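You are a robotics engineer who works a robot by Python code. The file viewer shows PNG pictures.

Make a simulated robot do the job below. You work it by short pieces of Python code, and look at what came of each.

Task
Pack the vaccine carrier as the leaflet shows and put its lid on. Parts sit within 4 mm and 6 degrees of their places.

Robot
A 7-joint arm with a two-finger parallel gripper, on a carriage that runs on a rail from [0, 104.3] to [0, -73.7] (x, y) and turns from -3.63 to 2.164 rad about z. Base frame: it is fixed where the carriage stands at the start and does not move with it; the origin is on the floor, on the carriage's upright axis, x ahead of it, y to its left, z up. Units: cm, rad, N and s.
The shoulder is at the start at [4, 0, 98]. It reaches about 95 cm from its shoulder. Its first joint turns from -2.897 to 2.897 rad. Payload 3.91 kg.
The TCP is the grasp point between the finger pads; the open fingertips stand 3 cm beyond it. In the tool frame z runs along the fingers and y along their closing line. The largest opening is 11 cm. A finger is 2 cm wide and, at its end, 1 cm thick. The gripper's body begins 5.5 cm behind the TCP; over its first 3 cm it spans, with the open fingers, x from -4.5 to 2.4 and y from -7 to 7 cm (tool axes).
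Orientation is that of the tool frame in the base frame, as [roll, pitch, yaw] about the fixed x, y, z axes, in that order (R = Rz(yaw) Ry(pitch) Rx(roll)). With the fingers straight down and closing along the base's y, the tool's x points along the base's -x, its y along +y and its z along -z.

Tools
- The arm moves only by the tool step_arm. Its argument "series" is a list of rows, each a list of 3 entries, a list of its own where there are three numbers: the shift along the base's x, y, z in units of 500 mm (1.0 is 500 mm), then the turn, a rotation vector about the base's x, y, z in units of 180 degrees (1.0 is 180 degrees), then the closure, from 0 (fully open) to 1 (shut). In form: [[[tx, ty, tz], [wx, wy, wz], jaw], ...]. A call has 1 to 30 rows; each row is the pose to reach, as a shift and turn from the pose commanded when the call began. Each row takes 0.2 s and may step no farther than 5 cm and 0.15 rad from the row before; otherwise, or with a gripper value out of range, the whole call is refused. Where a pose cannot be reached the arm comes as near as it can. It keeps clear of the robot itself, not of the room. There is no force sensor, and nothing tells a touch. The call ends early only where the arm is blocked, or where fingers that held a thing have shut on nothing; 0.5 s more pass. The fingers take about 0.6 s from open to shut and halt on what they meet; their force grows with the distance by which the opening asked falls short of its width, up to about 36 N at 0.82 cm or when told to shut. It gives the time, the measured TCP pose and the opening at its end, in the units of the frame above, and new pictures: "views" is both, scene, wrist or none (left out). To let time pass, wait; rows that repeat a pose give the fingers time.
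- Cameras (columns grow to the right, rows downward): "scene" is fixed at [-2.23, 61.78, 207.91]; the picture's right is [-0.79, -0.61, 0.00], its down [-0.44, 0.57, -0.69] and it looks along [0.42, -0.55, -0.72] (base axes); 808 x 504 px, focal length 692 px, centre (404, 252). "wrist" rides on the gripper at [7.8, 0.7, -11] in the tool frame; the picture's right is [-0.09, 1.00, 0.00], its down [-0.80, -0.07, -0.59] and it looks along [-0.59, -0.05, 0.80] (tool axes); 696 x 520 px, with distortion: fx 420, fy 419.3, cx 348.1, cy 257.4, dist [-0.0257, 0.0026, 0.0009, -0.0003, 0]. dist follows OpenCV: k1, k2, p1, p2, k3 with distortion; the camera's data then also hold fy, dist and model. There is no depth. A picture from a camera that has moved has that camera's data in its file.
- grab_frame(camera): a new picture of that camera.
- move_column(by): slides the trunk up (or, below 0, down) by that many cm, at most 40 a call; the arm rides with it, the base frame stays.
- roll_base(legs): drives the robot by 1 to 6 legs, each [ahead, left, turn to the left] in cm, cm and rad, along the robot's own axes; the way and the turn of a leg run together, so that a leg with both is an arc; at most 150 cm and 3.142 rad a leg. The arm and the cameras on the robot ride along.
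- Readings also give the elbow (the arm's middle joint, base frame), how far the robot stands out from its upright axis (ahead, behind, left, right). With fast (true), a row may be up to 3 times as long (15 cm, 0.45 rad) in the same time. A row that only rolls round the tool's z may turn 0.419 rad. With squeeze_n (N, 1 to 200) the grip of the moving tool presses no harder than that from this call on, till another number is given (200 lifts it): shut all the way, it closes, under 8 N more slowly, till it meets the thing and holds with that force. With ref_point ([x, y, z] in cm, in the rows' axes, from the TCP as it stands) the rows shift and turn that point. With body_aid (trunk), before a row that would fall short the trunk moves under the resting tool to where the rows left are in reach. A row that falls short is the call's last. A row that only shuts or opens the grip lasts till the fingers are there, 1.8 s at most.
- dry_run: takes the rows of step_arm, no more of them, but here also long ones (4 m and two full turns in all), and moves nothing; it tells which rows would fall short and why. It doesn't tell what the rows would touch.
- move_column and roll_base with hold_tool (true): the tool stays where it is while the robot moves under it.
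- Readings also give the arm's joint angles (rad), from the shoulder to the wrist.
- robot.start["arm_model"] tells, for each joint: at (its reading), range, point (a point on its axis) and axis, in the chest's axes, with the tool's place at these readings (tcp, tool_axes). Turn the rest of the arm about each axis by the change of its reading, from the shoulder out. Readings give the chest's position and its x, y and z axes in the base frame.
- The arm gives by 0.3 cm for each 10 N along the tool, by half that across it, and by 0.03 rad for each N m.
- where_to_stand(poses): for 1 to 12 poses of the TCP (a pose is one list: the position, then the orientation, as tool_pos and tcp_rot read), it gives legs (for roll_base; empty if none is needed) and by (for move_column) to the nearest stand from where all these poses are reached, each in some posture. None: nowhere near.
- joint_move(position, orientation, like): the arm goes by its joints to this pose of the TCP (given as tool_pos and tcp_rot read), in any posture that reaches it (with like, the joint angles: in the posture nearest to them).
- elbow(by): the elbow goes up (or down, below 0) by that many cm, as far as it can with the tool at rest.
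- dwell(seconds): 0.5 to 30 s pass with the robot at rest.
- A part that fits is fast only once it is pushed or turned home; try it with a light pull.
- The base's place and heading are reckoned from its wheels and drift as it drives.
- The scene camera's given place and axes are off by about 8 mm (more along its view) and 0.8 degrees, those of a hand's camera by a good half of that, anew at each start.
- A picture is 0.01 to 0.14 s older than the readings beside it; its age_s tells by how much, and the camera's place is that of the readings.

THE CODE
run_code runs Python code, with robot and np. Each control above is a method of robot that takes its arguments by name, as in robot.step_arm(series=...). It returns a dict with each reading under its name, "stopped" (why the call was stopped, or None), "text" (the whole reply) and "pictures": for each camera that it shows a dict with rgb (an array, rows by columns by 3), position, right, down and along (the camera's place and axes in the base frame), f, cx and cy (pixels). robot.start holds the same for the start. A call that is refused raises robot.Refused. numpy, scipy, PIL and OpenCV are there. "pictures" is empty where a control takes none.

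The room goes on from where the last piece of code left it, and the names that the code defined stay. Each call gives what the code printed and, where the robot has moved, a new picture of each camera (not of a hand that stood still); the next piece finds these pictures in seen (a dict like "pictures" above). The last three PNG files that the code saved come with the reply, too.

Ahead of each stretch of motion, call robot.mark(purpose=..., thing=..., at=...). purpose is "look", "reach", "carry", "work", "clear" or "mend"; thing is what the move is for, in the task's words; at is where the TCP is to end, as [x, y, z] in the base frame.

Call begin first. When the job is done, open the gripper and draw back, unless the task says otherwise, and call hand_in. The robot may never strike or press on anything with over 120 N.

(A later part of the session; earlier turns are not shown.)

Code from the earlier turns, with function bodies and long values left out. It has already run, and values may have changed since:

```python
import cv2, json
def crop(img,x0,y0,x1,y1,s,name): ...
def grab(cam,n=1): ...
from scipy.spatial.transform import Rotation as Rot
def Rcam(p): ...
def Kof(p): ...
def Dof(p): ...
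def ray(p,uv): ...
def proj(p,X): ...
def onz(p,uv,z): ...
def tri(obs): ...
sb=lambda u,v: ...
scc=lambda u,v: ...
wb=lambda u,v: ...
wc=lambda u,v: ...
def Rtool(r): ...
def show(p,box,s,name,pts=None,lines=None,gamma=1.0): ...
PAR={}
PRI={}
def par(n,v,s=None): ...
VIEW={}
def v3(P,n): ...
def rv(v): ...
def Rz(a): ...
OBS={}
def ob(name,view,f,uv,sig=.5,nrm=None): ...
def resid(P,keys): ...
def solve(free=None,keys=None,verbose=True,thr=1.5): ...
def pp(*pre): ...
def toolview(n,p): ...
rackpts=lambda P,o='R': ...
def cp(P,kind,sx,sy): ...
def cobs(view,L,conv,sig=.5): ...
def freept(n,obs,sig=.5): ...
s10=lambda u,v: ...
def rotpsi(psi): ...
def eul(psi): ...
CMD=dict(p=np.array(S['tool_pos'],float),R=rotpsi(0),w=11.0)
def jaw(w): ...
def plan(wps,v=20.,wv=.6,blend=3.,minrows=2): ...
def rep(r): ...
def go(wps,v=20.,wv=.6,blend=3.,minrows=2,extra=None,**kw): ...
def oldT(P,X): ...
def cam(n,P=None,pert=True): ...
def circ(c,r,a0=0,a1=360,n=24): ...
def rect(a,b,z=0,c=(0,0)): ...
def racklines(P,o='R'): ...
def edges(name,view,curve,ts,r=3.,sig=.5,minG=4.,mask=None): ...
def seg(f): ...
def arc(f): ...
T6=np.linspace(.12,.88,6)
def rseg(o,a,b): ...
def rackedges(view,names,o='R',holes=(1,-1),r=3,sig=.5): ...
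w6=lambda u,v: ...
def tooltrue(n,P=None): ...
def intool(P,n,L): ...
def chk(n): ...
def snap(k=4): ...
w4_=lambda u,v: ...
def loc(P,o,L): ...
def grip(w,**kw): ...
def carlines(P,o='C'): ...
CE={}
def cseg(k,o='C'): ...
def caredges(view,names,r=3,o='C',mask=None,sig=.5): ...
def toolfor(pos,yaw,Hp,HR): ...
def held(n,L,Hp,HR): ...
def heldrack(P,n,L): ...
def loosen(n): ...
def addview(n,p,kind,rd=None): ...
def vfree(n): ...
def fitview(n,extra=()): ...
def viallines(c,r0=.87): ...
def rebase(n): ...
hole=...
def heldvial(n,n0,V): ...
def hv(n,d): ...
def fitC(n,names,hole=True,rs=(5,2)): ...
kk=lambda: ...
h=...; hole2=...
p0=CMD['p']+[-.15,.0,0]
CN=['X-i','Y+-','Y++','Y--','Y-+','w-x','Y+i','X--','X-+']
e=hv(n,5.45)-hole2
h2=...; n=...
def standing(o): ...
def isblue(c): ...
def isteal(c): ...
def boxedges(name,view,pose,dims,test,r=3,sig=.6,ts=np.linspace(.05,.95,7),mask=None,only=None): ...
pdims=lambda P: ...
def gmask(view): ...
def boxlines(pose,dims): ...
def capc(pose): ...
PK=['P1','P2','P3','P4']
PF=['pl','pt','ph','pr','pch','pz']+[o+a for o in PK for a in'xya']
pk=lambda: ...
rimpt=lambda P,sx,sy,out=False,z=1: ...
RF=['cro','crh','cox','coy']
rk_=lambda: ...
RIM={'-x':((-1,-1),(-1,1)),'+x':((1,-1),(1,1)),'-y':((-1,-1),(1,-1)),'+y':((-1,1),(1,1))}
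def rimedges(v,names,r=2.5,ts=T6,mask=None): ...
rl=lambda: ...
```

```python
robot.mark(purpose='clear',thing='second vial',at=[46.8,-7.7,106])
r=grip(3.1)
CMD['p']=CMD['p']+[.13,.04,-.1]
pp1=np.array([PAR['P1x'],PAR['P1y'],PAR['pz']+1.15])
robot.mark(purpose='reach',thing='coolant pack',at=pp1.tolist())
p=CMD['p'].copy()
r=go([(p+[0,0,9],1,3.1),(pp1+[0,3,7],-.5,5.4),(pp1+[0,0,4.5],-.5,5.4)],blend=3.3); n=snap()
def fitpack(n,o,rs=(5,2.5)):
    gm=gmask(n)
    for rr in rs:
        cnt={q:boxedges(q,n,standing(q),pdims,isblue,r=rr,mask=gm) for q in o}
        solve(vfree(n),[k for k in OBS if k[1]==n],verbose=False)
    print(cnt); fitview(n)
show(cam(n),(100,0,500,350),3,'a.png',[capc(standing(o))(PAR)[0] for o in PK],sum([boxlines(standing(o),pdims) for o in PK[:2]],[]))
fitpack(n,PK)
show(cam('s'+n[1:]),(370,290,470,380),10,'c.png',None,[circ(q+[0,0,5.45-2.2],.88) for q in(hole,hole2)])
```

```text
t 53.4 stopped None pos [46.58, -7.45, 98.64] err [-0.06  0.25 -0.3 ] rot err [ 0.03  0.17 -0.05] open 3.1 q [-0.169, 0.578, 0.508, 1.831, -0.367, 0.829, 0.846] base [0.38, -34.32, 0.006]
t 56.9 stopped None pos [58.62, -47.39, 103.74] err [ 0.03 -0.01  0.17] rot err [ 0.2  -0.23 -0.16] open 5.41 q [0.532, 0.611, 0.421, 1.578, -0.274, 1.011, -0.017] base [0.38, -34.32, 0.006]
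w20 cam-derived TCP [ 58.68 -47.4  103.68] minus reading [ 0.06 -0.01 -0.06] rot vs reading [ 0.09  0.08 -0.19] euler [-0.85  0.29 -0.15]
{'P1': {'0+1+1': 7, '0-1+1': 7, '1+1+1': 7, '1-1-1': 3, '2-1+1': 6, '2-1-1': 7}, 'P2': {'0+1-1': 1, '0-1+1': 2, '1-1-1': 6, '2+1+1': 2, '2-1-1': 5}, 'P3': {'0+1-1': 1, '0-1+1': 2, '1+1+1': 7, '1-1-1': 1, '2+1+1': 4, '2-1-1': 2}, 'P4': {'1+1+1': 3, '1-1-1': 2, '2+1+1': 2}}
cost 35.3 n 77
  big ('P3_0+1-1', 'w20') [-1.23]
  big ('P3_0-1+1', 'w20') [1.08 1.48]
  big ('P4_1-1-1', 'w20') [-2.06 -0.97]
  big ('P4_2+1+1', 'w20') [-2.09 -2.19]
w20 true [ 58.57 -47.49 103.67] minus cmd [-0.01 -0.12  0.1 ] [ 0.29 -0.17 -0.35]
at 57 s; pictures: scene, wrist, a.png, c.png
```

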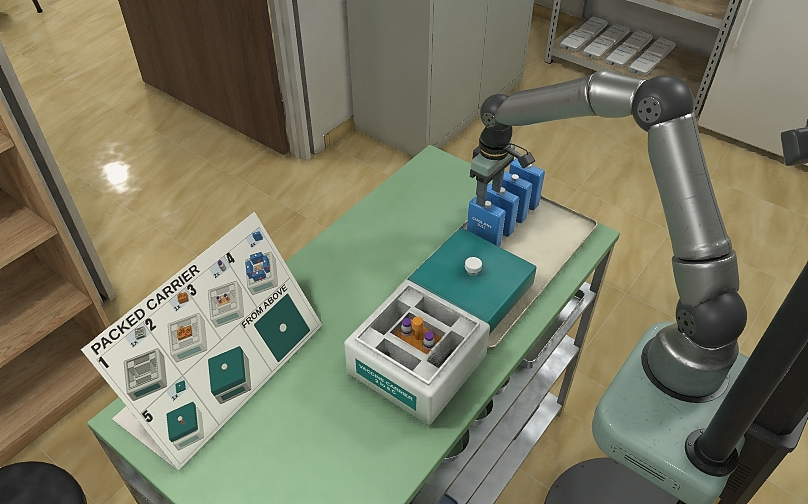

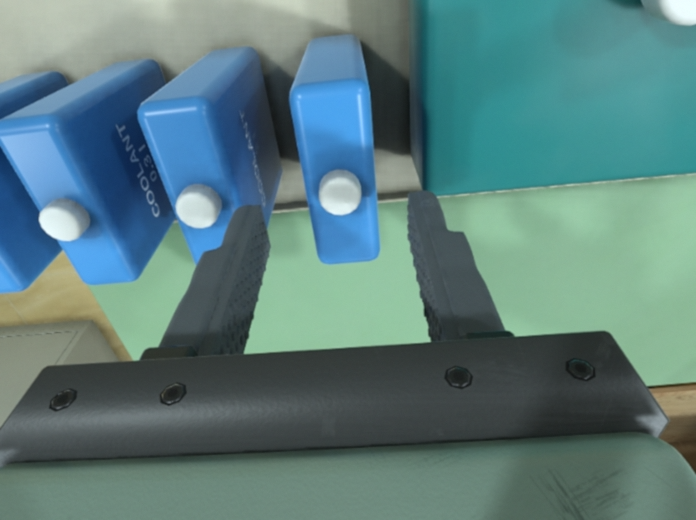

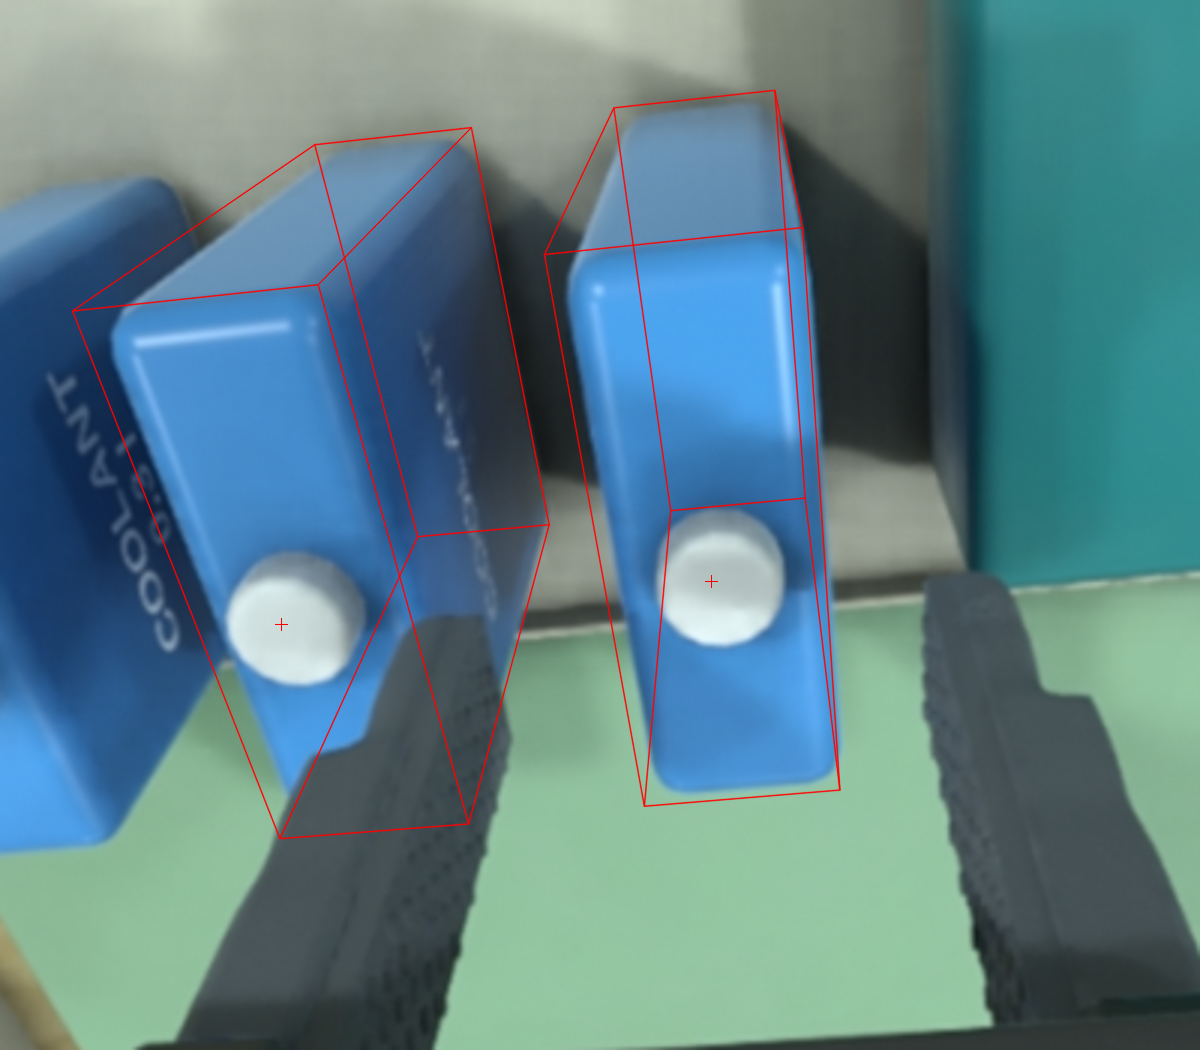

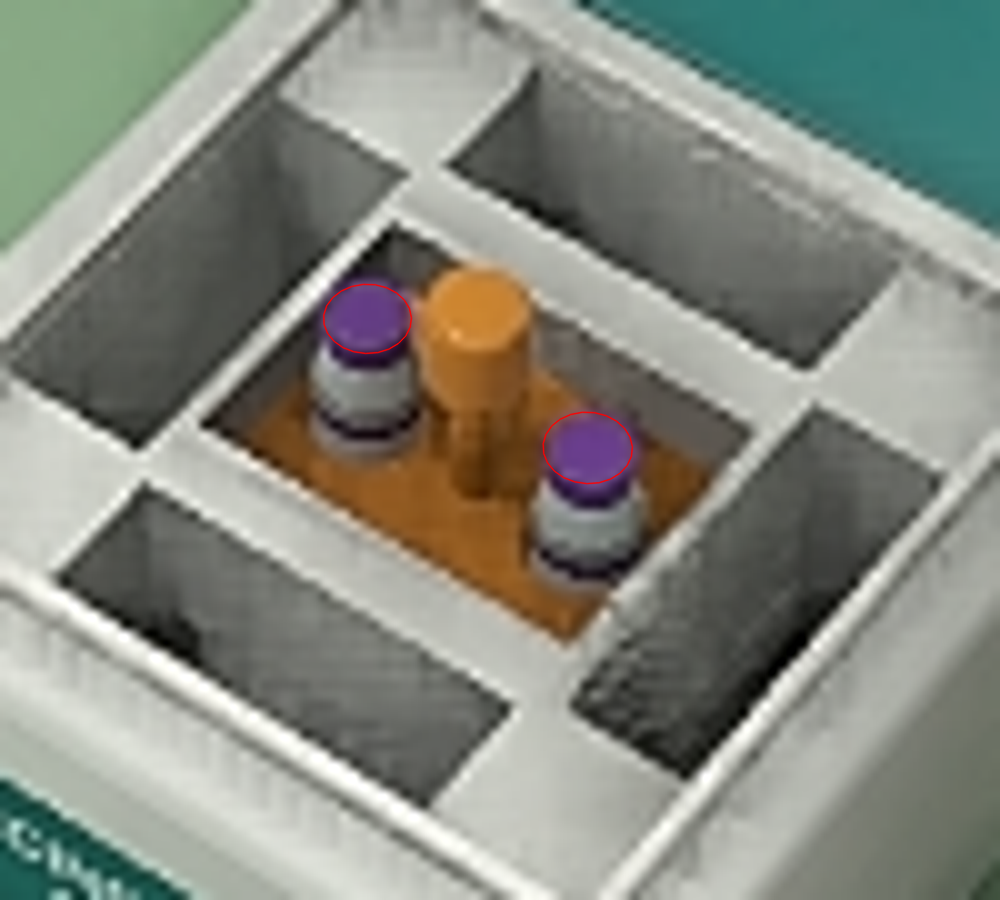

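```python
for o in PK: PRI[o+'a']=(-.007,.004)
solve(PF+vfree('w20'),pk(),thr=3.5); pp('p','P')
T,R=tooltrue('w20'); CMD['p']=T; CMD['R']=rv(np.radians([.2,-.05,-.25]))@CMD['R']
pp1=np.array([PAR['P1x'],PAR['P1y'],PAR['pz']+1.15]); a1=np.degrees(PAR['P1a'])
r=go([(pp1,a1,4.5)],v=8); n0=snap(); fitpack(n0,PK[:2])
T,R=tooltrue(n0); e=pp1-T; print(e)
def slot(k):
    d=(PAR['ciy']+PAR['coy'])/2 if k[1]=='y' else (PAR['cix']+PAR['cox'])/2; s=1 if k[0]=='+' else -1
    return loc(PAR,'C',[0,s*d,0] if k[1]=='y' else [s*d,0,0])[0]
def newheld(o,n0):
    """pack pose in the tool frame, with free corrections"""
    T,R=tooltrue(n0); X,A=standing(o)(PAR); hp=R.T@(X-T); hR=R.T@A; g='g'+o
    for a in 'xyz': par(g+'t'+a,0,.15); par(g+'w'+a,0,.015)
    rel=lambda P:(hp+v3(P,g+'t'),rv(v3(P,g+'w'))@hR)
    def pose(n):
        def f(P):
            T,R=tooltrue(n,P); a,b=rel(P); return T+R@a,R@b
        return f
    return dict(g=g,rel=rel,pose=pose,free=[g+k+a for k in'tw' for a in'xyz'])
if np.abs(e).max()<.3:
    G=newheld('P1',n0)
    r=grip(0,squeeze_n=32)
    if 2.8<r['opening']<3.4:
        sl=slot('+y'); ca=np.degrees(PAR['Ca']); hz=PAR['ph']+1.15
        robot.mark(purpose='carry',thing='coolant pack',at=(sl+[0,0,hz-8.75]).tolist())
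        r=go([(pp1+[0,0,15],a1,0),(sl+[0,0,hz+5.6],ca,0),(sl+[0,0,hz+1.4],ca,0)],blend=3); n=snap()
        show(cam(n),(100,0,500,300),3,'a.png',None,carlines(PAR)+boxlines(G['pose'](n),pdims))
```

```text
cost 134.8 n 493
  big ('P2_0+1-1', 'w5') [2.83]
  big ('P3_0+1-1', 'w5') [2.8]
pl 4.422±0.009; pt 1.618±0.007; ph 11.725±0.029; pr 0.639±0.032; pcr 0.900±0.000; pch 0.717±0.053; pz 97.932±0.021; P1x 58.588±0.009; P1y -47.374±0.007; P1a -0.004±0.002; P2x 58.589±0.008; P2y -53.594±0.009; P2a -0.009±0.002; P3x 58.578±0.011; P3y -59.799±0.012; P3a -0.011±0.003; P4x 58.581±0.014; P4y -65.995±0.028; P4a -0.010±0.004
t 58.4 stopped None pos [58.55, -47.14, 98.97] err [-0.04  0.23 -0.11] rot err [-0.44  0.    0.44] open 4.4 q [0.504, 0.672, 0.389, 1.616, -0.311, 0.915, 0.0] base [0.38, -34.32, 0.006]
w21 cam-derived TCP [ 58.69 -47.31  98.98] minus reading [ 0.14 -0.17  0.01] rot vs reading [ 0.13 -0.07 -0.15] euler [ 0.06 -0.31 -0.07]
{'P1': {'0+1+1': 7, '0-1+1': 5, '1-1-1': 4, '2-1+1': 6, '2-1-1': 7}, 'P2': {'0+1-1': 2, '0-1+1': 2, '1-1-1': 7, '2-1-1': 4}}
cost 8.3 n 44
w21 true [ 58.6  -47.32  98.96] minus cmd [ 0.01  0.05 -0.12] [-0.33 -0.01  0.35]
[-0.01 -0.05  0.12]
t 58.9 stopped None pos [58.54, -47.14, 98.98] err [-0.05  0.23 -0.1 ] rot err [-0.38  0.12  0.33] open 3.15 q [0.504, 0.672, 0.389, 1.616, -0.309, 0.915, 0.0] base [0.38, -34.32, 0.006]
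t 63.0 stopped None pos [49.41, -0.51, 111.48] err [ 0.2   0.37 -0.15] rot err [-0.03 -0.    0.35] open 3.15 q [-0.241, 0.572, 0.593, 1.457, -0.33, 1.213, 0.855] base [0.38, -34.32, 0.006]
w22 cam-derived TCP [ 49.37  -0.63 111.36] minus reading [-0.04 -0.12 -0.12] rot vs reading [-0.05 -0.    0.01] euler [ 1.42 -0.09 -0.  ]
at 63 s; pictures: scene, wrist, a.png
```

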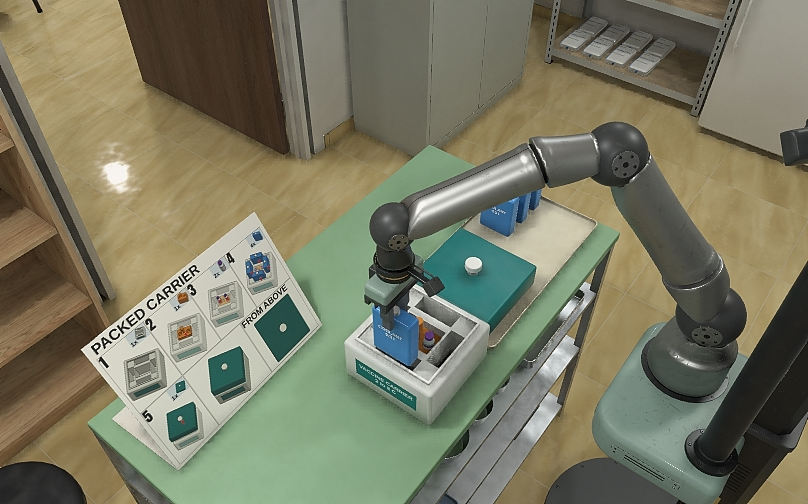

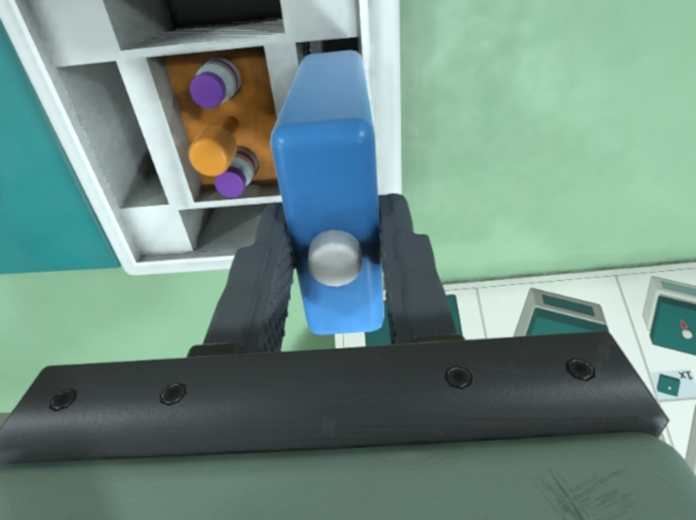

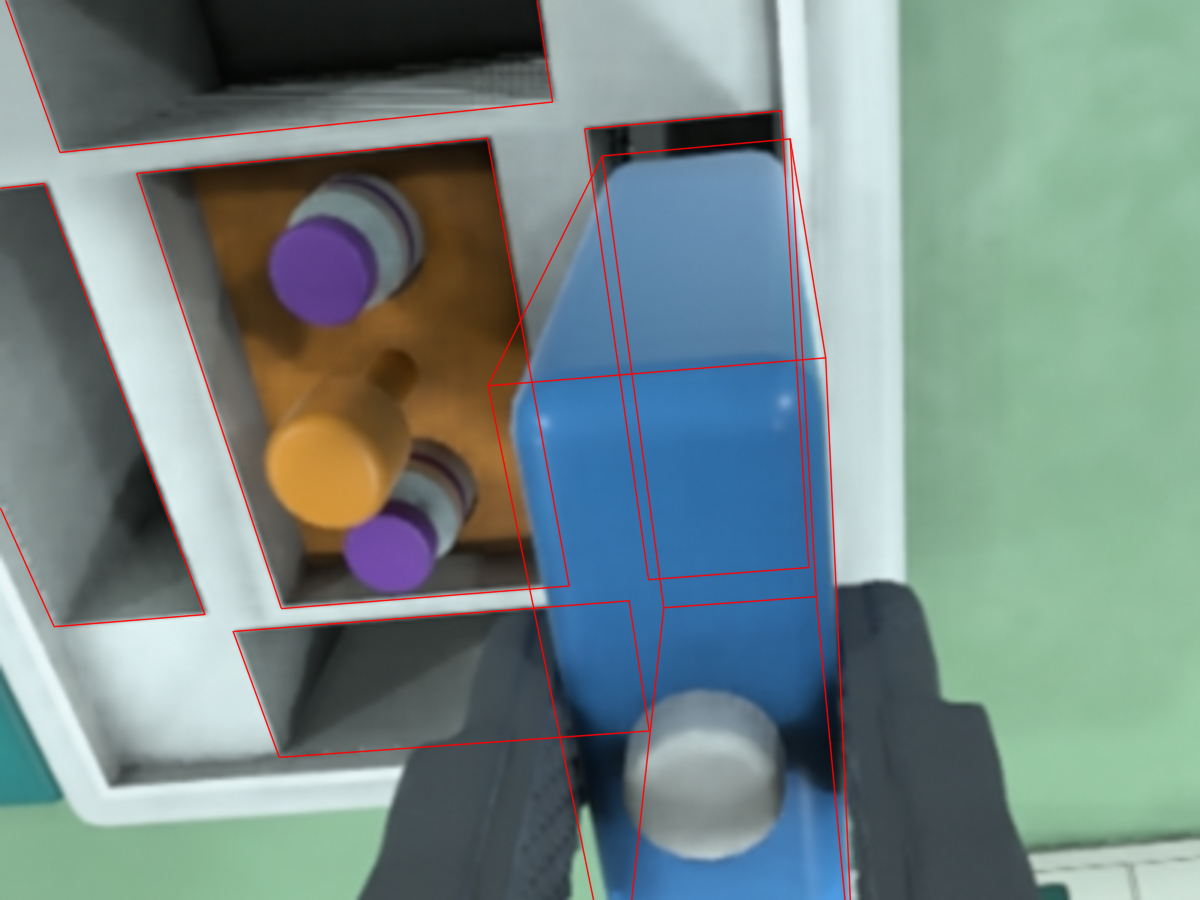

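```python
PLACED=[]
def occl(view,poses):
    c=cam(view); m=np.zeros((520,696),np.uint8); gm=gmask(view)
    sets=[np.vstack(boxlines(p,pdims)) for p in poses]+[circ(capc(p)(PAR)[0],1.0) for p in poses]
    sets+=[loc(PAR,'U',np.vstack([circ([0,0,z],1.15) for z in(3,5.6)]))]+[np.vstack([circ(q+[0,0,z],1.1) for z in(1.8,3.3)]) for q in(hole,hole2)]
    for X in sets:
        Y=(X-c['position'])@Rcam(c); Y[:,2]=np.maximum(Y[:,2],1); q=Y[:,:2]/Y[:,2:]*420+[348.1,257.4]
        cv2.fillConvexPoly(m,cv2.convexHull(q.astype(np.int32)),1)
    m=cv2.dilate(m,np.ones((15,15),np.uint8))
    return lambda q: gm(q) and not m[int(q[1]),int(q[0])]
def fitcar(n,poses,rs=(4,2),extra=()):
    for rr in rs:
        m=occl(n,poses); a=caredges(n,list(CE),r=rr,mask=m)
        if rr==rs[-1]: b=rimedges(n,list(RIM),r=rr,mask=m); fitview(n,extra)
        else: solve(vfree(n),[k for k in OBS if k[1]==n],verbose=False)
def fitheld(G,n,sl,yaw,scene=True):
    g=G['g']
    for k in [k for k in OBS if k[0].startswith(g)]: del OBS[k]
    for rr in(4,2.5):
        cnt=boxedges(g,n,G['pose'](n),pdims,isblue,r=rr,mask=gmask(n),only=None if scene else('0+1+1','0-1+1','1+1+1','1-1+1'))
        if scene: c2=boxedges(g,'s'+n[1:],G['pose'](n),pdims,isblue,r=rr/2,sig=1.,ts=np.linspace(.1,.7,5),only=['2+1+1','2+1-1','2-1+1','2-1-1'])
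        solve(G['free'],[k for k in OBS if k[0].startswith(g)],verbose=rr<3,thr=2.5)
    for k in [k for k in OBS if k[0].startswith(g)]: del OBS[k]
    print(cnt,'slip',v3(PAR,g+'t'),np.degrees(v3(PAR,g+'w')))
    T,R=G['pose'](n)(PAR); b=T-R[:,2]*PAR['ph']; w=Rot.from_matrix(R@Rz(yaw).T).as_rotvec()
    print('bottom off',b-sl,'rot off',np.degrees(w)); return b-sl,w
fitcar(n,[G['pose'](n)]); e,w=fitheld(G,n,sl,PAR['Ca'])
show(cam('s'+n[1:]),(350,280,450,390),9,'b.png',None,boxlines(G['pose'](n),pdims))
```

```text
cost 3.9 n 49
w22 true [ 49.37  -0.68 111.37] minus cmd [ 0.17  0.2  -0.26] [-0.11 -0.02  0.33]
cost 1.4 n 37
{'0+1+1': 2, '0-1+1': 4, '1-1-1': 7, '2-1+1': 7, '2-1-1': 7} slip [-0.07  0.02  0.08] [ 0.32  0.09 -0.41]
bottom off [0.21 0.15 1.19] rot off [-0.1   0.09  0.39]
at 63 s; pictures: b.png
```

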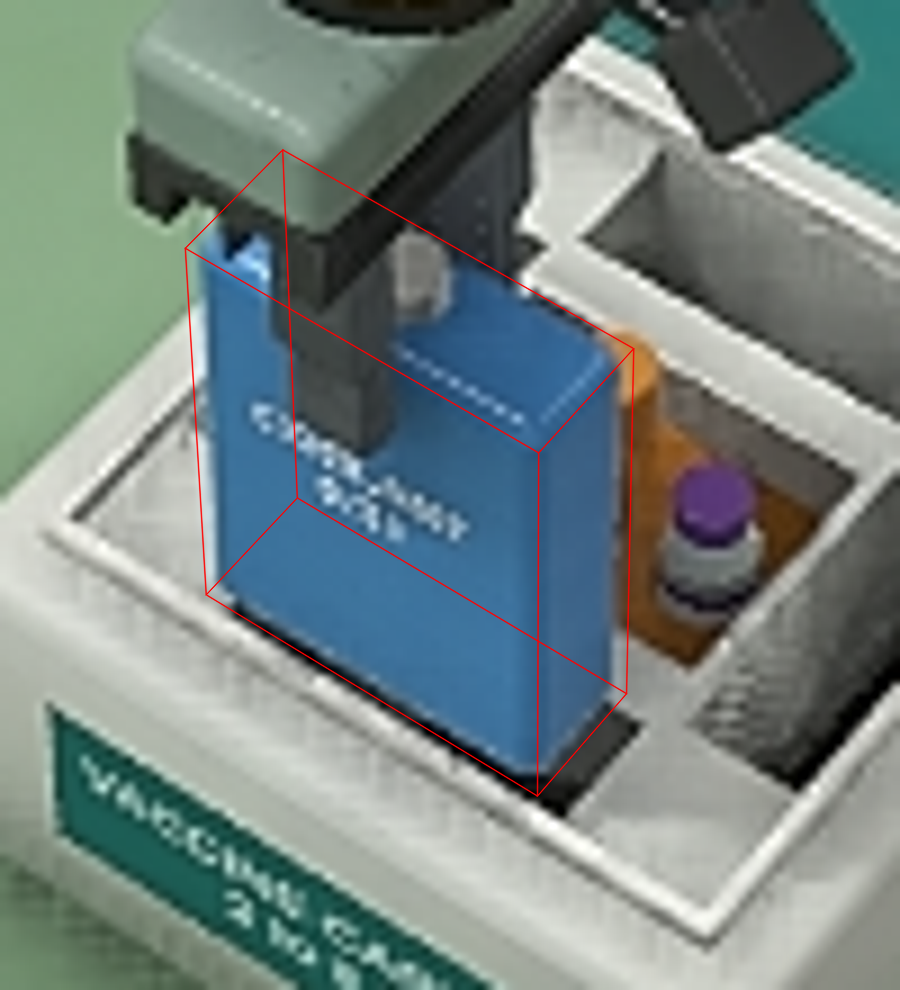

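```python
def insertpack(G,n,sl,yaw,e,w):
    T,R=tooltrue(n); dR=rv(-w); b=sl+e
    Tn=sl+[0,0,e[2]]+dR@(T-b)
    CMD['p']=T.copy(); CMD['R']=R.copy(); Rn=dR@R
    s0=(v3(PAR,G['g']+'t'),v3(PAR,G['g']+'w')); im0=VIEW[n]['p']['rgb']
    go([(Tn+[0,0,-.2],Rn,0),(Tn+[0,0,-e[2]-1.3],Rn,0)],v=3.5,blend=.1); n=snap()
    fitcar(n,[G['pose'](n)]+PLACED); e,w=fitheld(G,n,sl,yaw,scene=False)
    ds=np.abs(v3(PAR,G['g']+'t')-s0[0]).max(); dw=np.degrees(np.abs(v3(PAR,G['g']+'w')-s0[1]).max()); print('moved in grip',ds,dw)
    if e[2]<-.95 and ds<.2 and dw<1.2 and np.abs(e[:2]).max()<.3:
        T,R=tooltrue(n)
        go([(CMD['p']+[0,0,-8.75+1.3-.05],Rn,0)],v=8); n=snap()
        fitcar(n,[G['pose'](n)]+PLACED,rs=(6,2.5)); e,w=fitheld(G,n,sl,yaw,scene=False)
    return n,e
n,e=insertpack(G,n,sl,PAR['Ca'],e,w)
```

```text
t 64.4 stopped None pos [49.1, -0.84, 109.04] err [-0.04  0.01  0.15] rot err [ 0.1  -0.01 -0.05] open 3.15 q [-0.241, 0.581, 0.581, 1.513, -0.337, 1.148, 0.874] base [0.38, -34.32, 0.006]
w23 cam-derived TCP [ 49.05  -0.92 109.06] minus reading [-0.05 -0.08  0.02] rot vs reading [-0.06  0.02 -0.15] euler [ 0.8   0.03 -0.09]
cost 7.3 n 49
w23 true [ 49.04  -1.01 109.05] minus cmd [-0.1  -0.16  0.16] [-0.    0.   -0.15]
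cost 0.2 n 5
{'0+1+1': 2, '0-1+1': 3} slip [0.   0.02 0.04] [-0.02  0.05 -0.36]
bottom off [-0.16 -0.09 -1.1 ] rot off [ 0.34 -0.03 -0.19]
moved in grip 0.06963551242489659 0.341081930022064
t 66.1 stopped None pos [48.93, -0.77, 101.45] err [-0.21  0.08  0.06] rot err [ 0.11 -0.06  0.06] open 3.15 q [-0.253, 0.67, 0.559, 1.597, -0.408, 0.99, 0.927] base [0.38, -34.32, 0.006]
w24 cam-derived TCP [ 48.96  -0.93 101.41] minus reading [ 0.03 -0.16 -0.04] rot vs reading [-0.17 -0.01 -0.1 ] euler [ 0.96 -0.08 -0.18]
cost 10.6 n 35
w24 true [ 49.05  -1.   101.5 ] minus cmd [-0.1  -0.15  0.11] [-0.08 -0.12 -0.01]
cost 0.5 n 3
{'0-1+1': 3} slip [-0.    0.03  0.01] [-0.01 -0.    0.02]
bottom off [-0.12 -0.09 -8.62] rot off [ 0.25 -0.22 -0.43]
at 66 s; pictures: scene, wrist
```

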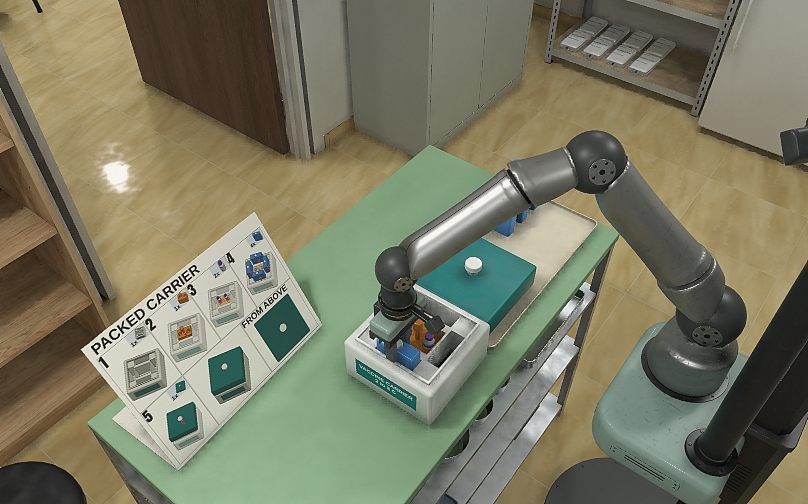

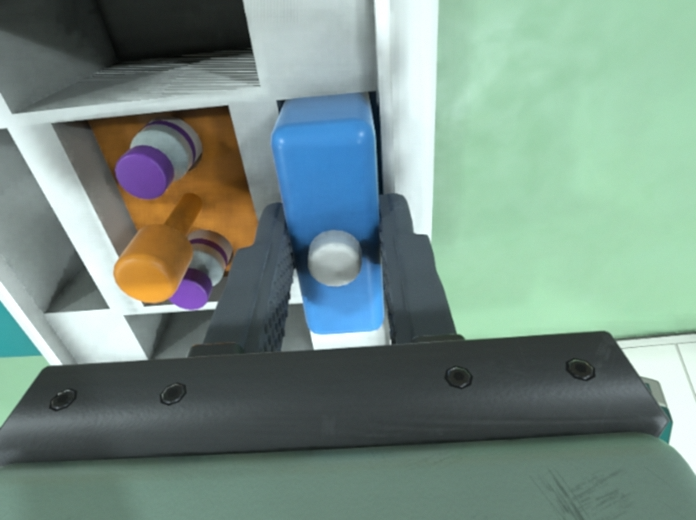

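```python
def placed(k):
    return lambda P:(slot(k)+[0,0,P['ph']-8.73],Rz(P['Ca']+(np.pi/2 if k[1]=='x' else 0)))
robot.mark(purpose='clear',thing='coolant pack',at=(CMD['p']+[0,0,6]).tolist())
CMD['p']=tooltrue(n)[0]
r=grip(4.6); PLACED.append(placed('+y')); nr=snap()
fitcar(nr,PLACED)
show(cam(nr),(200,50,460,350),3,'b.png',capc(PLACED[-1])(PAR),boxlines(PLACED[-1],pdims)[:1])
pp2=np.array([PAR['P2x'],PAR['P2y'],PAR['pz']+.65]); a2=-90-.45
robot.mark(purpose='reach',thing='second coolant pack',at=pp2.tolist())
p=CMD['p'].copy()
r=go([(p+[0,0,6.5],1,4.6),(pp2+[0,3,7.5],a2,11),(pp2+[0,0,4.6],a2,11)],blend=3); n=snap()
show(cam(n),(100,0,600,350),2.5,'a.png',[capc(standing(o))(PAR)[0] for o in PK[1:]],sum([boxlines(standing(o),pdims) for o in PK[1:2]],[]))
fitpack(n,PK[1:])
```

```text
t 66.7 stopped None pos [48.85, -0.68, 101.48] err [-0.2   0.32 -0.02] rot err [-0.13 -0.24  0.12] open 4.56 q [-0.255, 0.668, 0.559, 1.6, -0.408, 0.988, 0.929] base [0.38, -34.32, 0.006]
w25 cam-derived TCP [ 48.78  -0.9  101.49] minus reading [-0.07 -0.22  0.01] rot vs reading [ 0.12  0.19 -0.12] euler [ 1.   -0.02 -0.16]
cost 11.4 n 35
w25 true [ 48.89  -0.96 101.52] minus cmd [-0.15  0.05  0.02] [-0.02 -0.1   0.06]
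t 70.8 stopped None pos [58.3, -53.28, 103.15] err [-0.29  0.31 -0.03] rot err [ 0.17  0.03 -0.34] open 10.93 q [0.41, 0.62, 0.103, 1.517, -0.068, 1.009, 1.297] base [0.38, -34.32, 0.006]
w26 cam-derived TCP [ 58.36 -53.43 103.31] minus reading [ 0.06 -0.15  0.16] rot vs reading [ 0.02 -0.09 -0.02] euler [-90.81   0.19  -0.06]
{'P2': {'0+1-1': 7, '0-1+1': 1, '1+1+1': 6, '1-1+1': 7, '2+1+1': 7, '2-1+1': 7}, 'P3': {'0-1+1': 1, '1+1+1': 4, '1-1+1': 7, '2+1+1': 4, '2-1+1': 4}, 'P4': {'2+1+1': 1}}
cost 25.6 n 56
  big ('P3_1+1+1', 'w26') [ 0.17  0.27 -2.03 -3.14]
w26 true [ 58.43 -53.44 103.26] minus cmd [-0.16  0.16  0.08] [ 0.13 -0.07 -0.35]
at 71 s; pictures: scene, wrist, b.png, a.png
```

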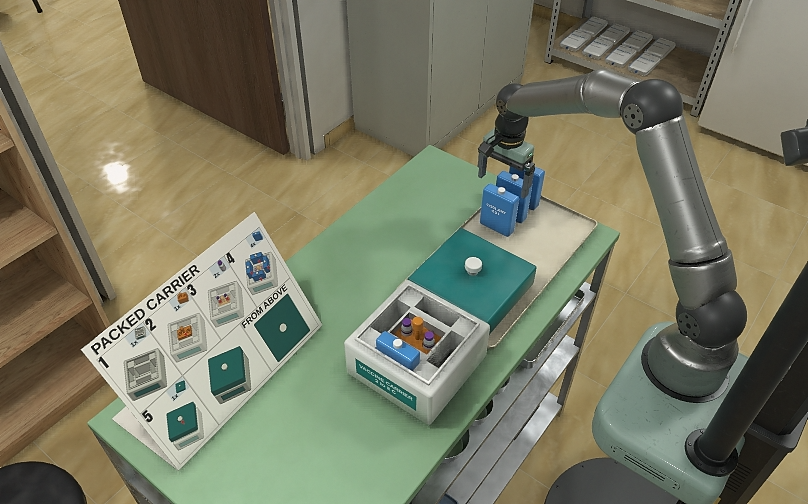

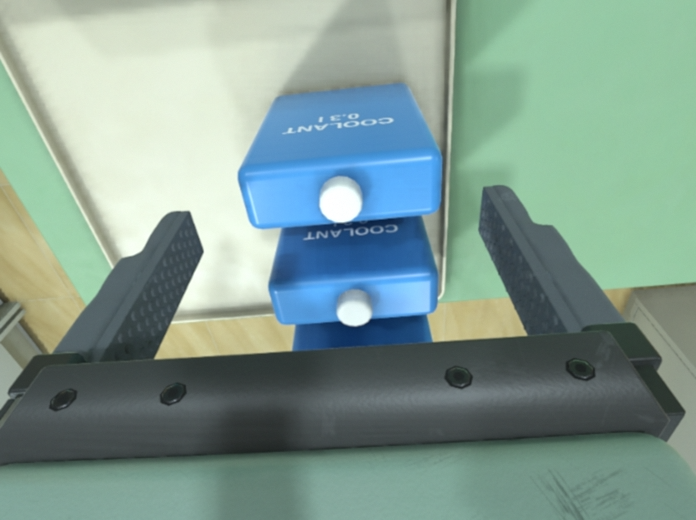

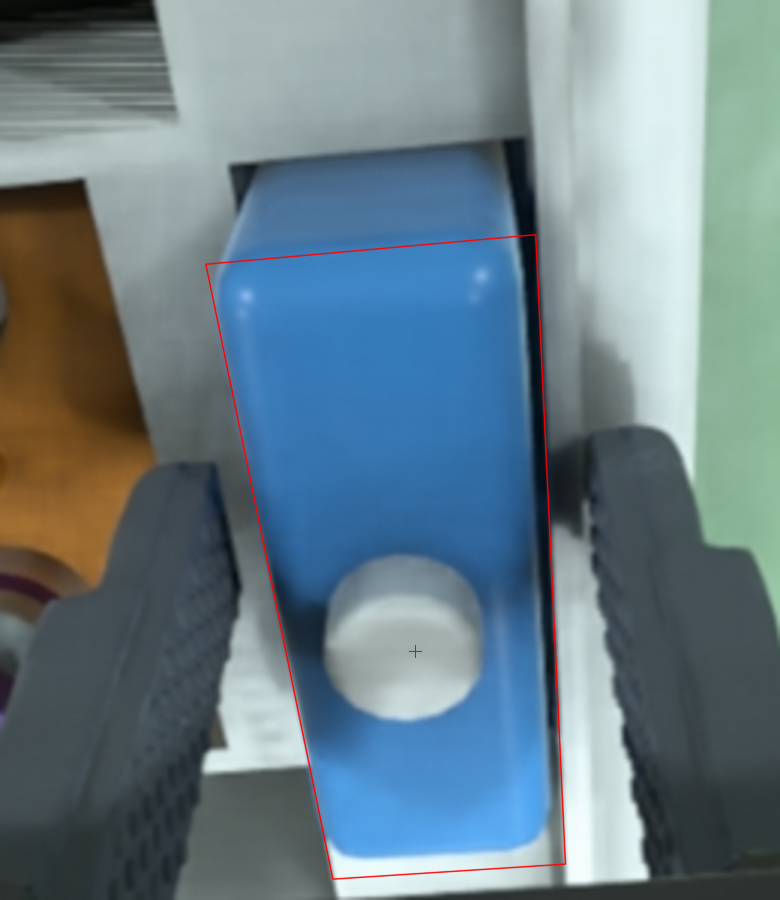

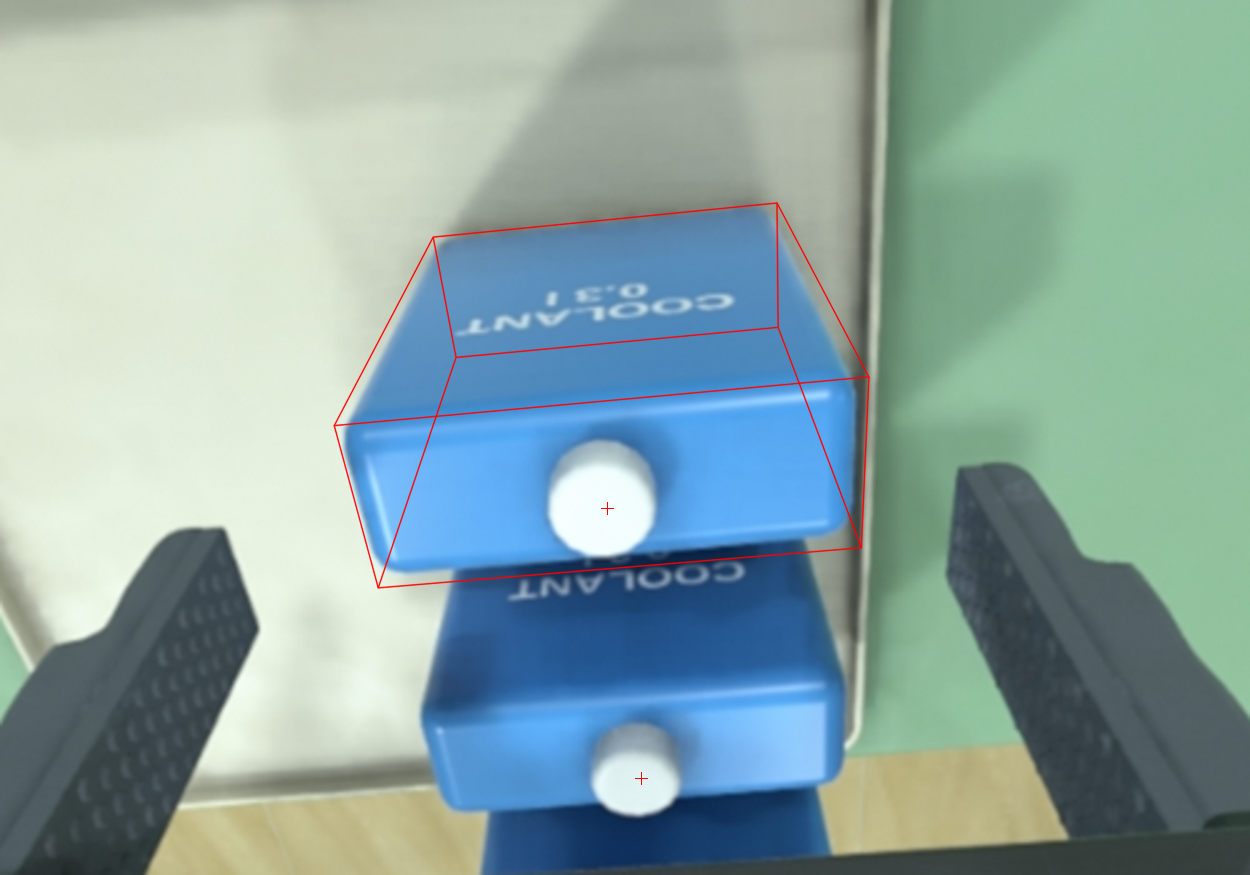

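```python
def softbase(n,k=.7):
    T,R=tooltrue(n); CMD['p']=CMD['p']+k*(T-CMD['p']); CMD['R']=rv(k*Rot.from_matrix(R@CMD['R'].T).as_rotvec())@CMD['R']
def takepack(o,n,k,psi,dz,wopen,others):
    softbase(n)
    pp_=np.array([PAR[o+'x'],PAR[o+'y'],PAR['pz']+dz])
    go([(pp_,psi,wopen)],v=8); n0=snap(); fitpack(n0,[o]+others)
    e=pp_-tooltrue(n0)[0]; print(e)
    if np.abs(e).max()>.35 or sum(len(OBS[q][2]) for q in OBS if q[1]==n0 and q[0][:2]==o)<15: raise RuntimeError('pack not where expected')
    G=newheld(o,n0)
    r=grip(0,squeeze_n=32)
    wexp=8.75 if wopen>9 else 3.2
    if abs(r['opening']-wexp)>.4: raise RuntimeError('grip')
    sl=slot(k); ca=np.degrees(PAR['Ca']); hz=PAR['ph']+dz
    robot.mark(purpose='carry',thing='coolant pack',at=(sl+[0,0,hz-8.75]).tolist())
    go([(pp_+[0,0,15.5],psi,0),(sl+[0,-4,hz+5.2],ca,0),(sl+[0,0,hz+5.2],ca,0),(sl+[0,0,hz+1.5],ca,0)],blend=3); n=snap()
    yaw=PAR['Ca']+(np.pi/2 if k[1]=='x' else 0)
    fitcar(n,[G['pose'](n)]+PLACED); e,w=fitheld(G,n,sl,yaw)
    show(cam(n),(100,0,560,300),3,'a.png',None,carlines(PAR)+boxlines(G['pose'](n),pdims))
    show(cam('s'+n[1:]),(350,260,480,390),8,'b.png',None,boxlines(G['pose'](n),pdims))
    return G,n,sl,yaw,e,w
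G,n,sl,yaw,e,w=takepack('P2',n,'+x',a2,.65,10.2,[])
```

```text
t 72.3 stopped None pos [58.62, -53.51, 98.58] err [ 0.03  0.08 -0.  ] rot err [0.12 0.09 0.23] open 10.25 q [0.422, 0.688, 0.119, 1.545, -0.091, 0.916, 1.302] base [0.38, -34.32, 0.006]
w27 cam-derived TCP [ 58.42 -53.51  98.56] minus reading [-0.2  -0.   -0.02] rot vs reading [ 0.01 -0.07 -0.01] euler [-90.23   0.13   0.02]
{'P2': {'0+1-1': 7, '0-1+1': 1, '1+1+1': 4, '1-1+1': 1, '2+1+1': 7, '2-1+1': 7}}
cost 12.6 n 27
w27 true [ 58.63 -53.56  98.54] minus cmd [ 0.04  0.04 -0.05] [ 0.07 -0.04  0.2 ]
[-0.04 -0.04  0.05]
t 73.0 stopped None pos [58.62, -53.51, 98.59] err [0.03 0.08 0.01] rot err [0.12 0.09 0.23] open 8.8 q [0.422, 0.686, 0.119, 1.545, -0.091, 0.915, 1.302] base [0.38, -34.32, 0.006]
t 77.7 stopped None pos [56.19, -7.36, 111.16] err [ 0.09  0.18 -0.07] rot err [-0.32 -0.06  0.18] open 8.8 q [-0.134, 0.623, 0.541, 1.365, -0.328, 1.243, 0.679] base [0.38, -34.32, 0.006]
w28 cam-derived TCP [ 56.16  -7.6  111.22] minus reading [-0.03 -0.24  0.06] rot vs reading [-0.02  0.04 -0.02] euler [ 1.22 -0.34 -0.02]
cost 4.7 n 26
w28 true [ 56.21  -7.58 111.2 ] minus cmd [ 0.11 -0.04 -0.03] [-0.33 -0.04  0.13]
cost 6.6 n 34
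{'0+1-1': 7, '0-1+1': 6, '2+1+1': 6, '2-1+1': 6} slip [-0.04 -0.    0.03] [-0.18  0.43 -0.55]
bottom off [ 0.12 -0.12  1.48] rot off [-0.2   0.32  0.4 ]
at 78 s; pictures: scene, wrist, a.png, b.png
```

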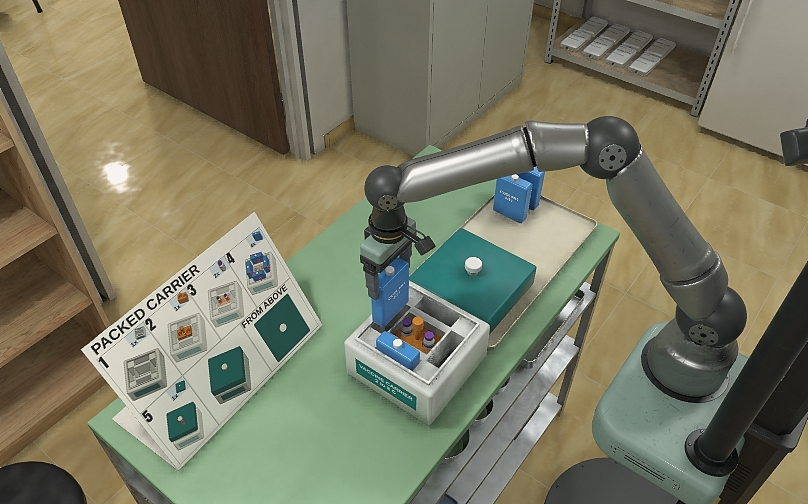

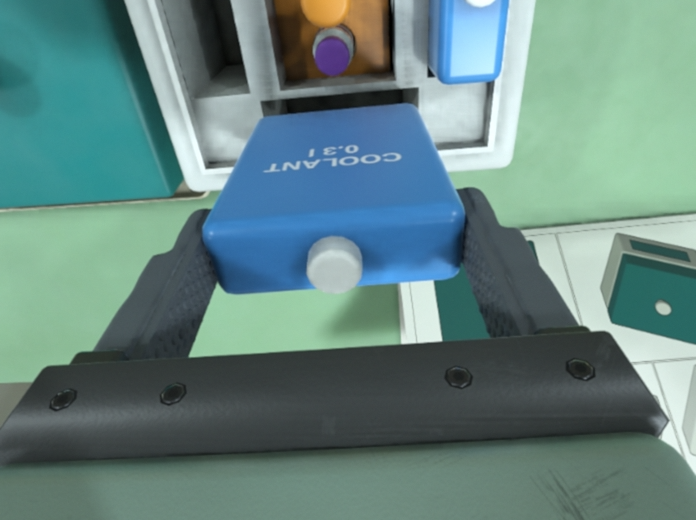

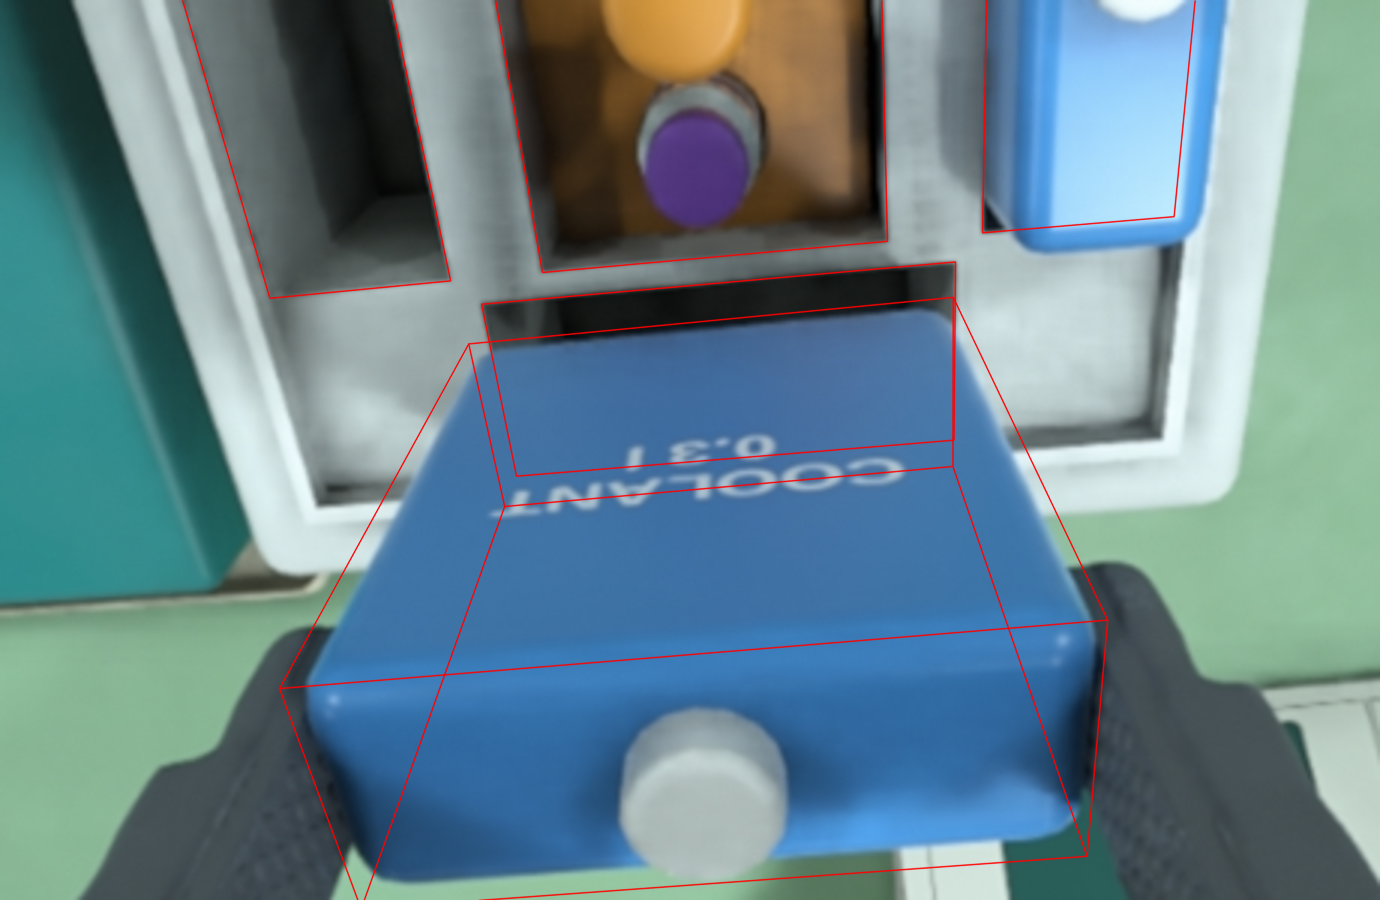

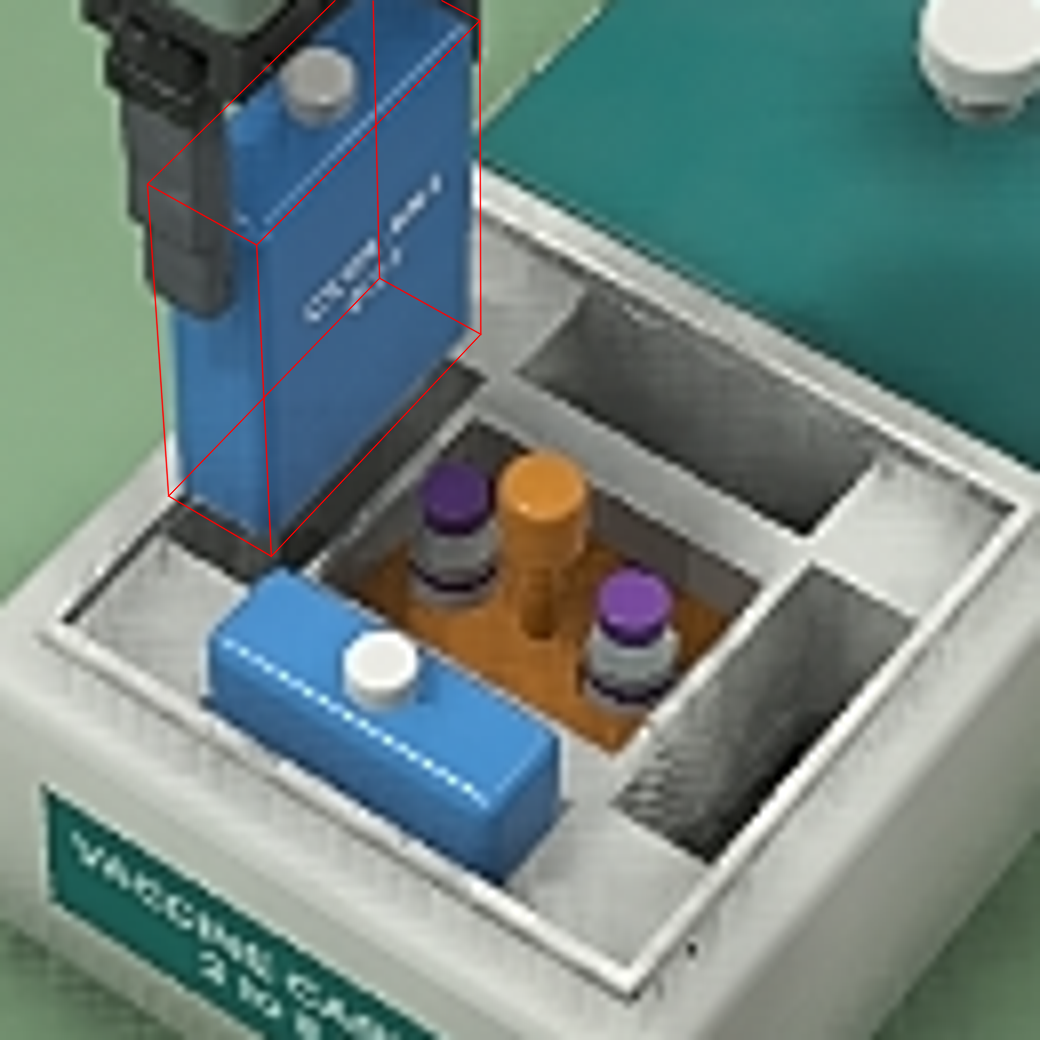

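```python
def capshift(a,b,box=(298,222,372,300)):
    x0,y0,x1,y1=box
    def f(n):
        im=VIEW[n]['p']['rgb'].astype(np.float32); return im[...,0]/(im[...,2]+10)
    m=cv2.matchTemplate(f(b)[y0-15:y1+15,x0-15:x1+15],f(a)[y0:y1-18,x0:x1],cv2.TM_CCOEFF_NORMED)
    j,i=np.unravel_index(m.argmax(),m.shape); return np.array([i-15,j-15]),float(m.max())
def packoff(G,n,sl):
    T,R=G['pose'](n)(PAR); return T-R[:,2]*PAR['ph']-sl
def insertpack(G,n,sl,yaw,e,w,k=.8):
    T,R=tooltrue(n); dR=rv(-k*w); b=sl+e; n0=n
    Tn=sl+[(1-k)*e[0],(1-k)*e[1],e[2]]+dR@(T-b)
    CMD['p']=T.copy(); CMD['R']=R.copy(); Rn=dR@R
    go([(Tn+[0,0,-.2],Rn,0),(Tn+[0,0,-e[2]-1.3],Rn,0)],v=3.5,blend=.1); n=snap()
    fitcar(n,[G['pose'](n)]+PLACED); e=packoff(G,n,sl); s,c=capshift(n0,n); print('off',e,'cap shift',s,c)
    if e[2]<-.95 and np.abs(s).max()<=2 and np.abs(e[:2]).max()<.3:
        go([(CMD['p']+[-.4*e[0],-.4*e[1],-8.75+1.3-.08],Rn,0)],v=8); n=snap()
        fitcar(n,[G['pose'](n)]+PLACED,rs=(6,2.5)); e=packoff(G,n,sl); print('off',e,'cap shift',*capshift(n0,n))
    return n,e
n,e=insertpack(G,n,sl,yaw,e,w)
```

```text
t 79.2 stopped None pos [55.94, -7.19, 108.37] err [-0.11  0.32 -0.04] rot err [ 0.21 -0.16 -0.09] open 8.8 q [-0.138, 0.637, 0.529, 1.421, -0.337, 1.164, 0.702] base [0.38, -34.32, 0.006]
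w29 cam-derived TCP [ 55.93  -7.27 108.43] minus reading [-0.01 -0.08  0.06] rot vs reading [-0.01  0.04 -0.11] euler [ 0.67  0.03 -0.41]
cost 10.8 n 15
  big ('Cw+y', 'w29') [-1.55  1.67 -1.62]
w29 true [ 55.95  -7.36 108.51] minus cmd [-0.11  0.15  0.09] [ 0.17 -0.12 -0.2 ]
off [-0.06  0.16 -1.21] cap shift [0 0] 0.9998511672019958
t 80.9 stopped None pos [55.85, -7.37, 100.98] err [-0.23  0.2   0.1 ] rot err [ 0.32 -0.1  -0.09] open 8.8 q [-0.138, 0.724, 0.515, 1.504, -0.398, 1.012, 0.745] base [0.38, -34.32, 0.006]
w30 cam-derived TCP [ 55.93  -7.46 100.92] minus reading [ 0.08 -0.09 -0.06] rot vs reading [-0.1   0.08  0.01] euler [ 0.78  0.06 -0.32]
cost 5.6 n 14
w30 true [ 55.94  -7.55 100.96] minus cmd [-0.13  0.02  0.08] [ 0.2  -0.04 -0.13]
off [-0.08 -0.03 -8.75] cap shift [0 0] 0.999572217464447
at 81 s; pictures: scene, wrist
```

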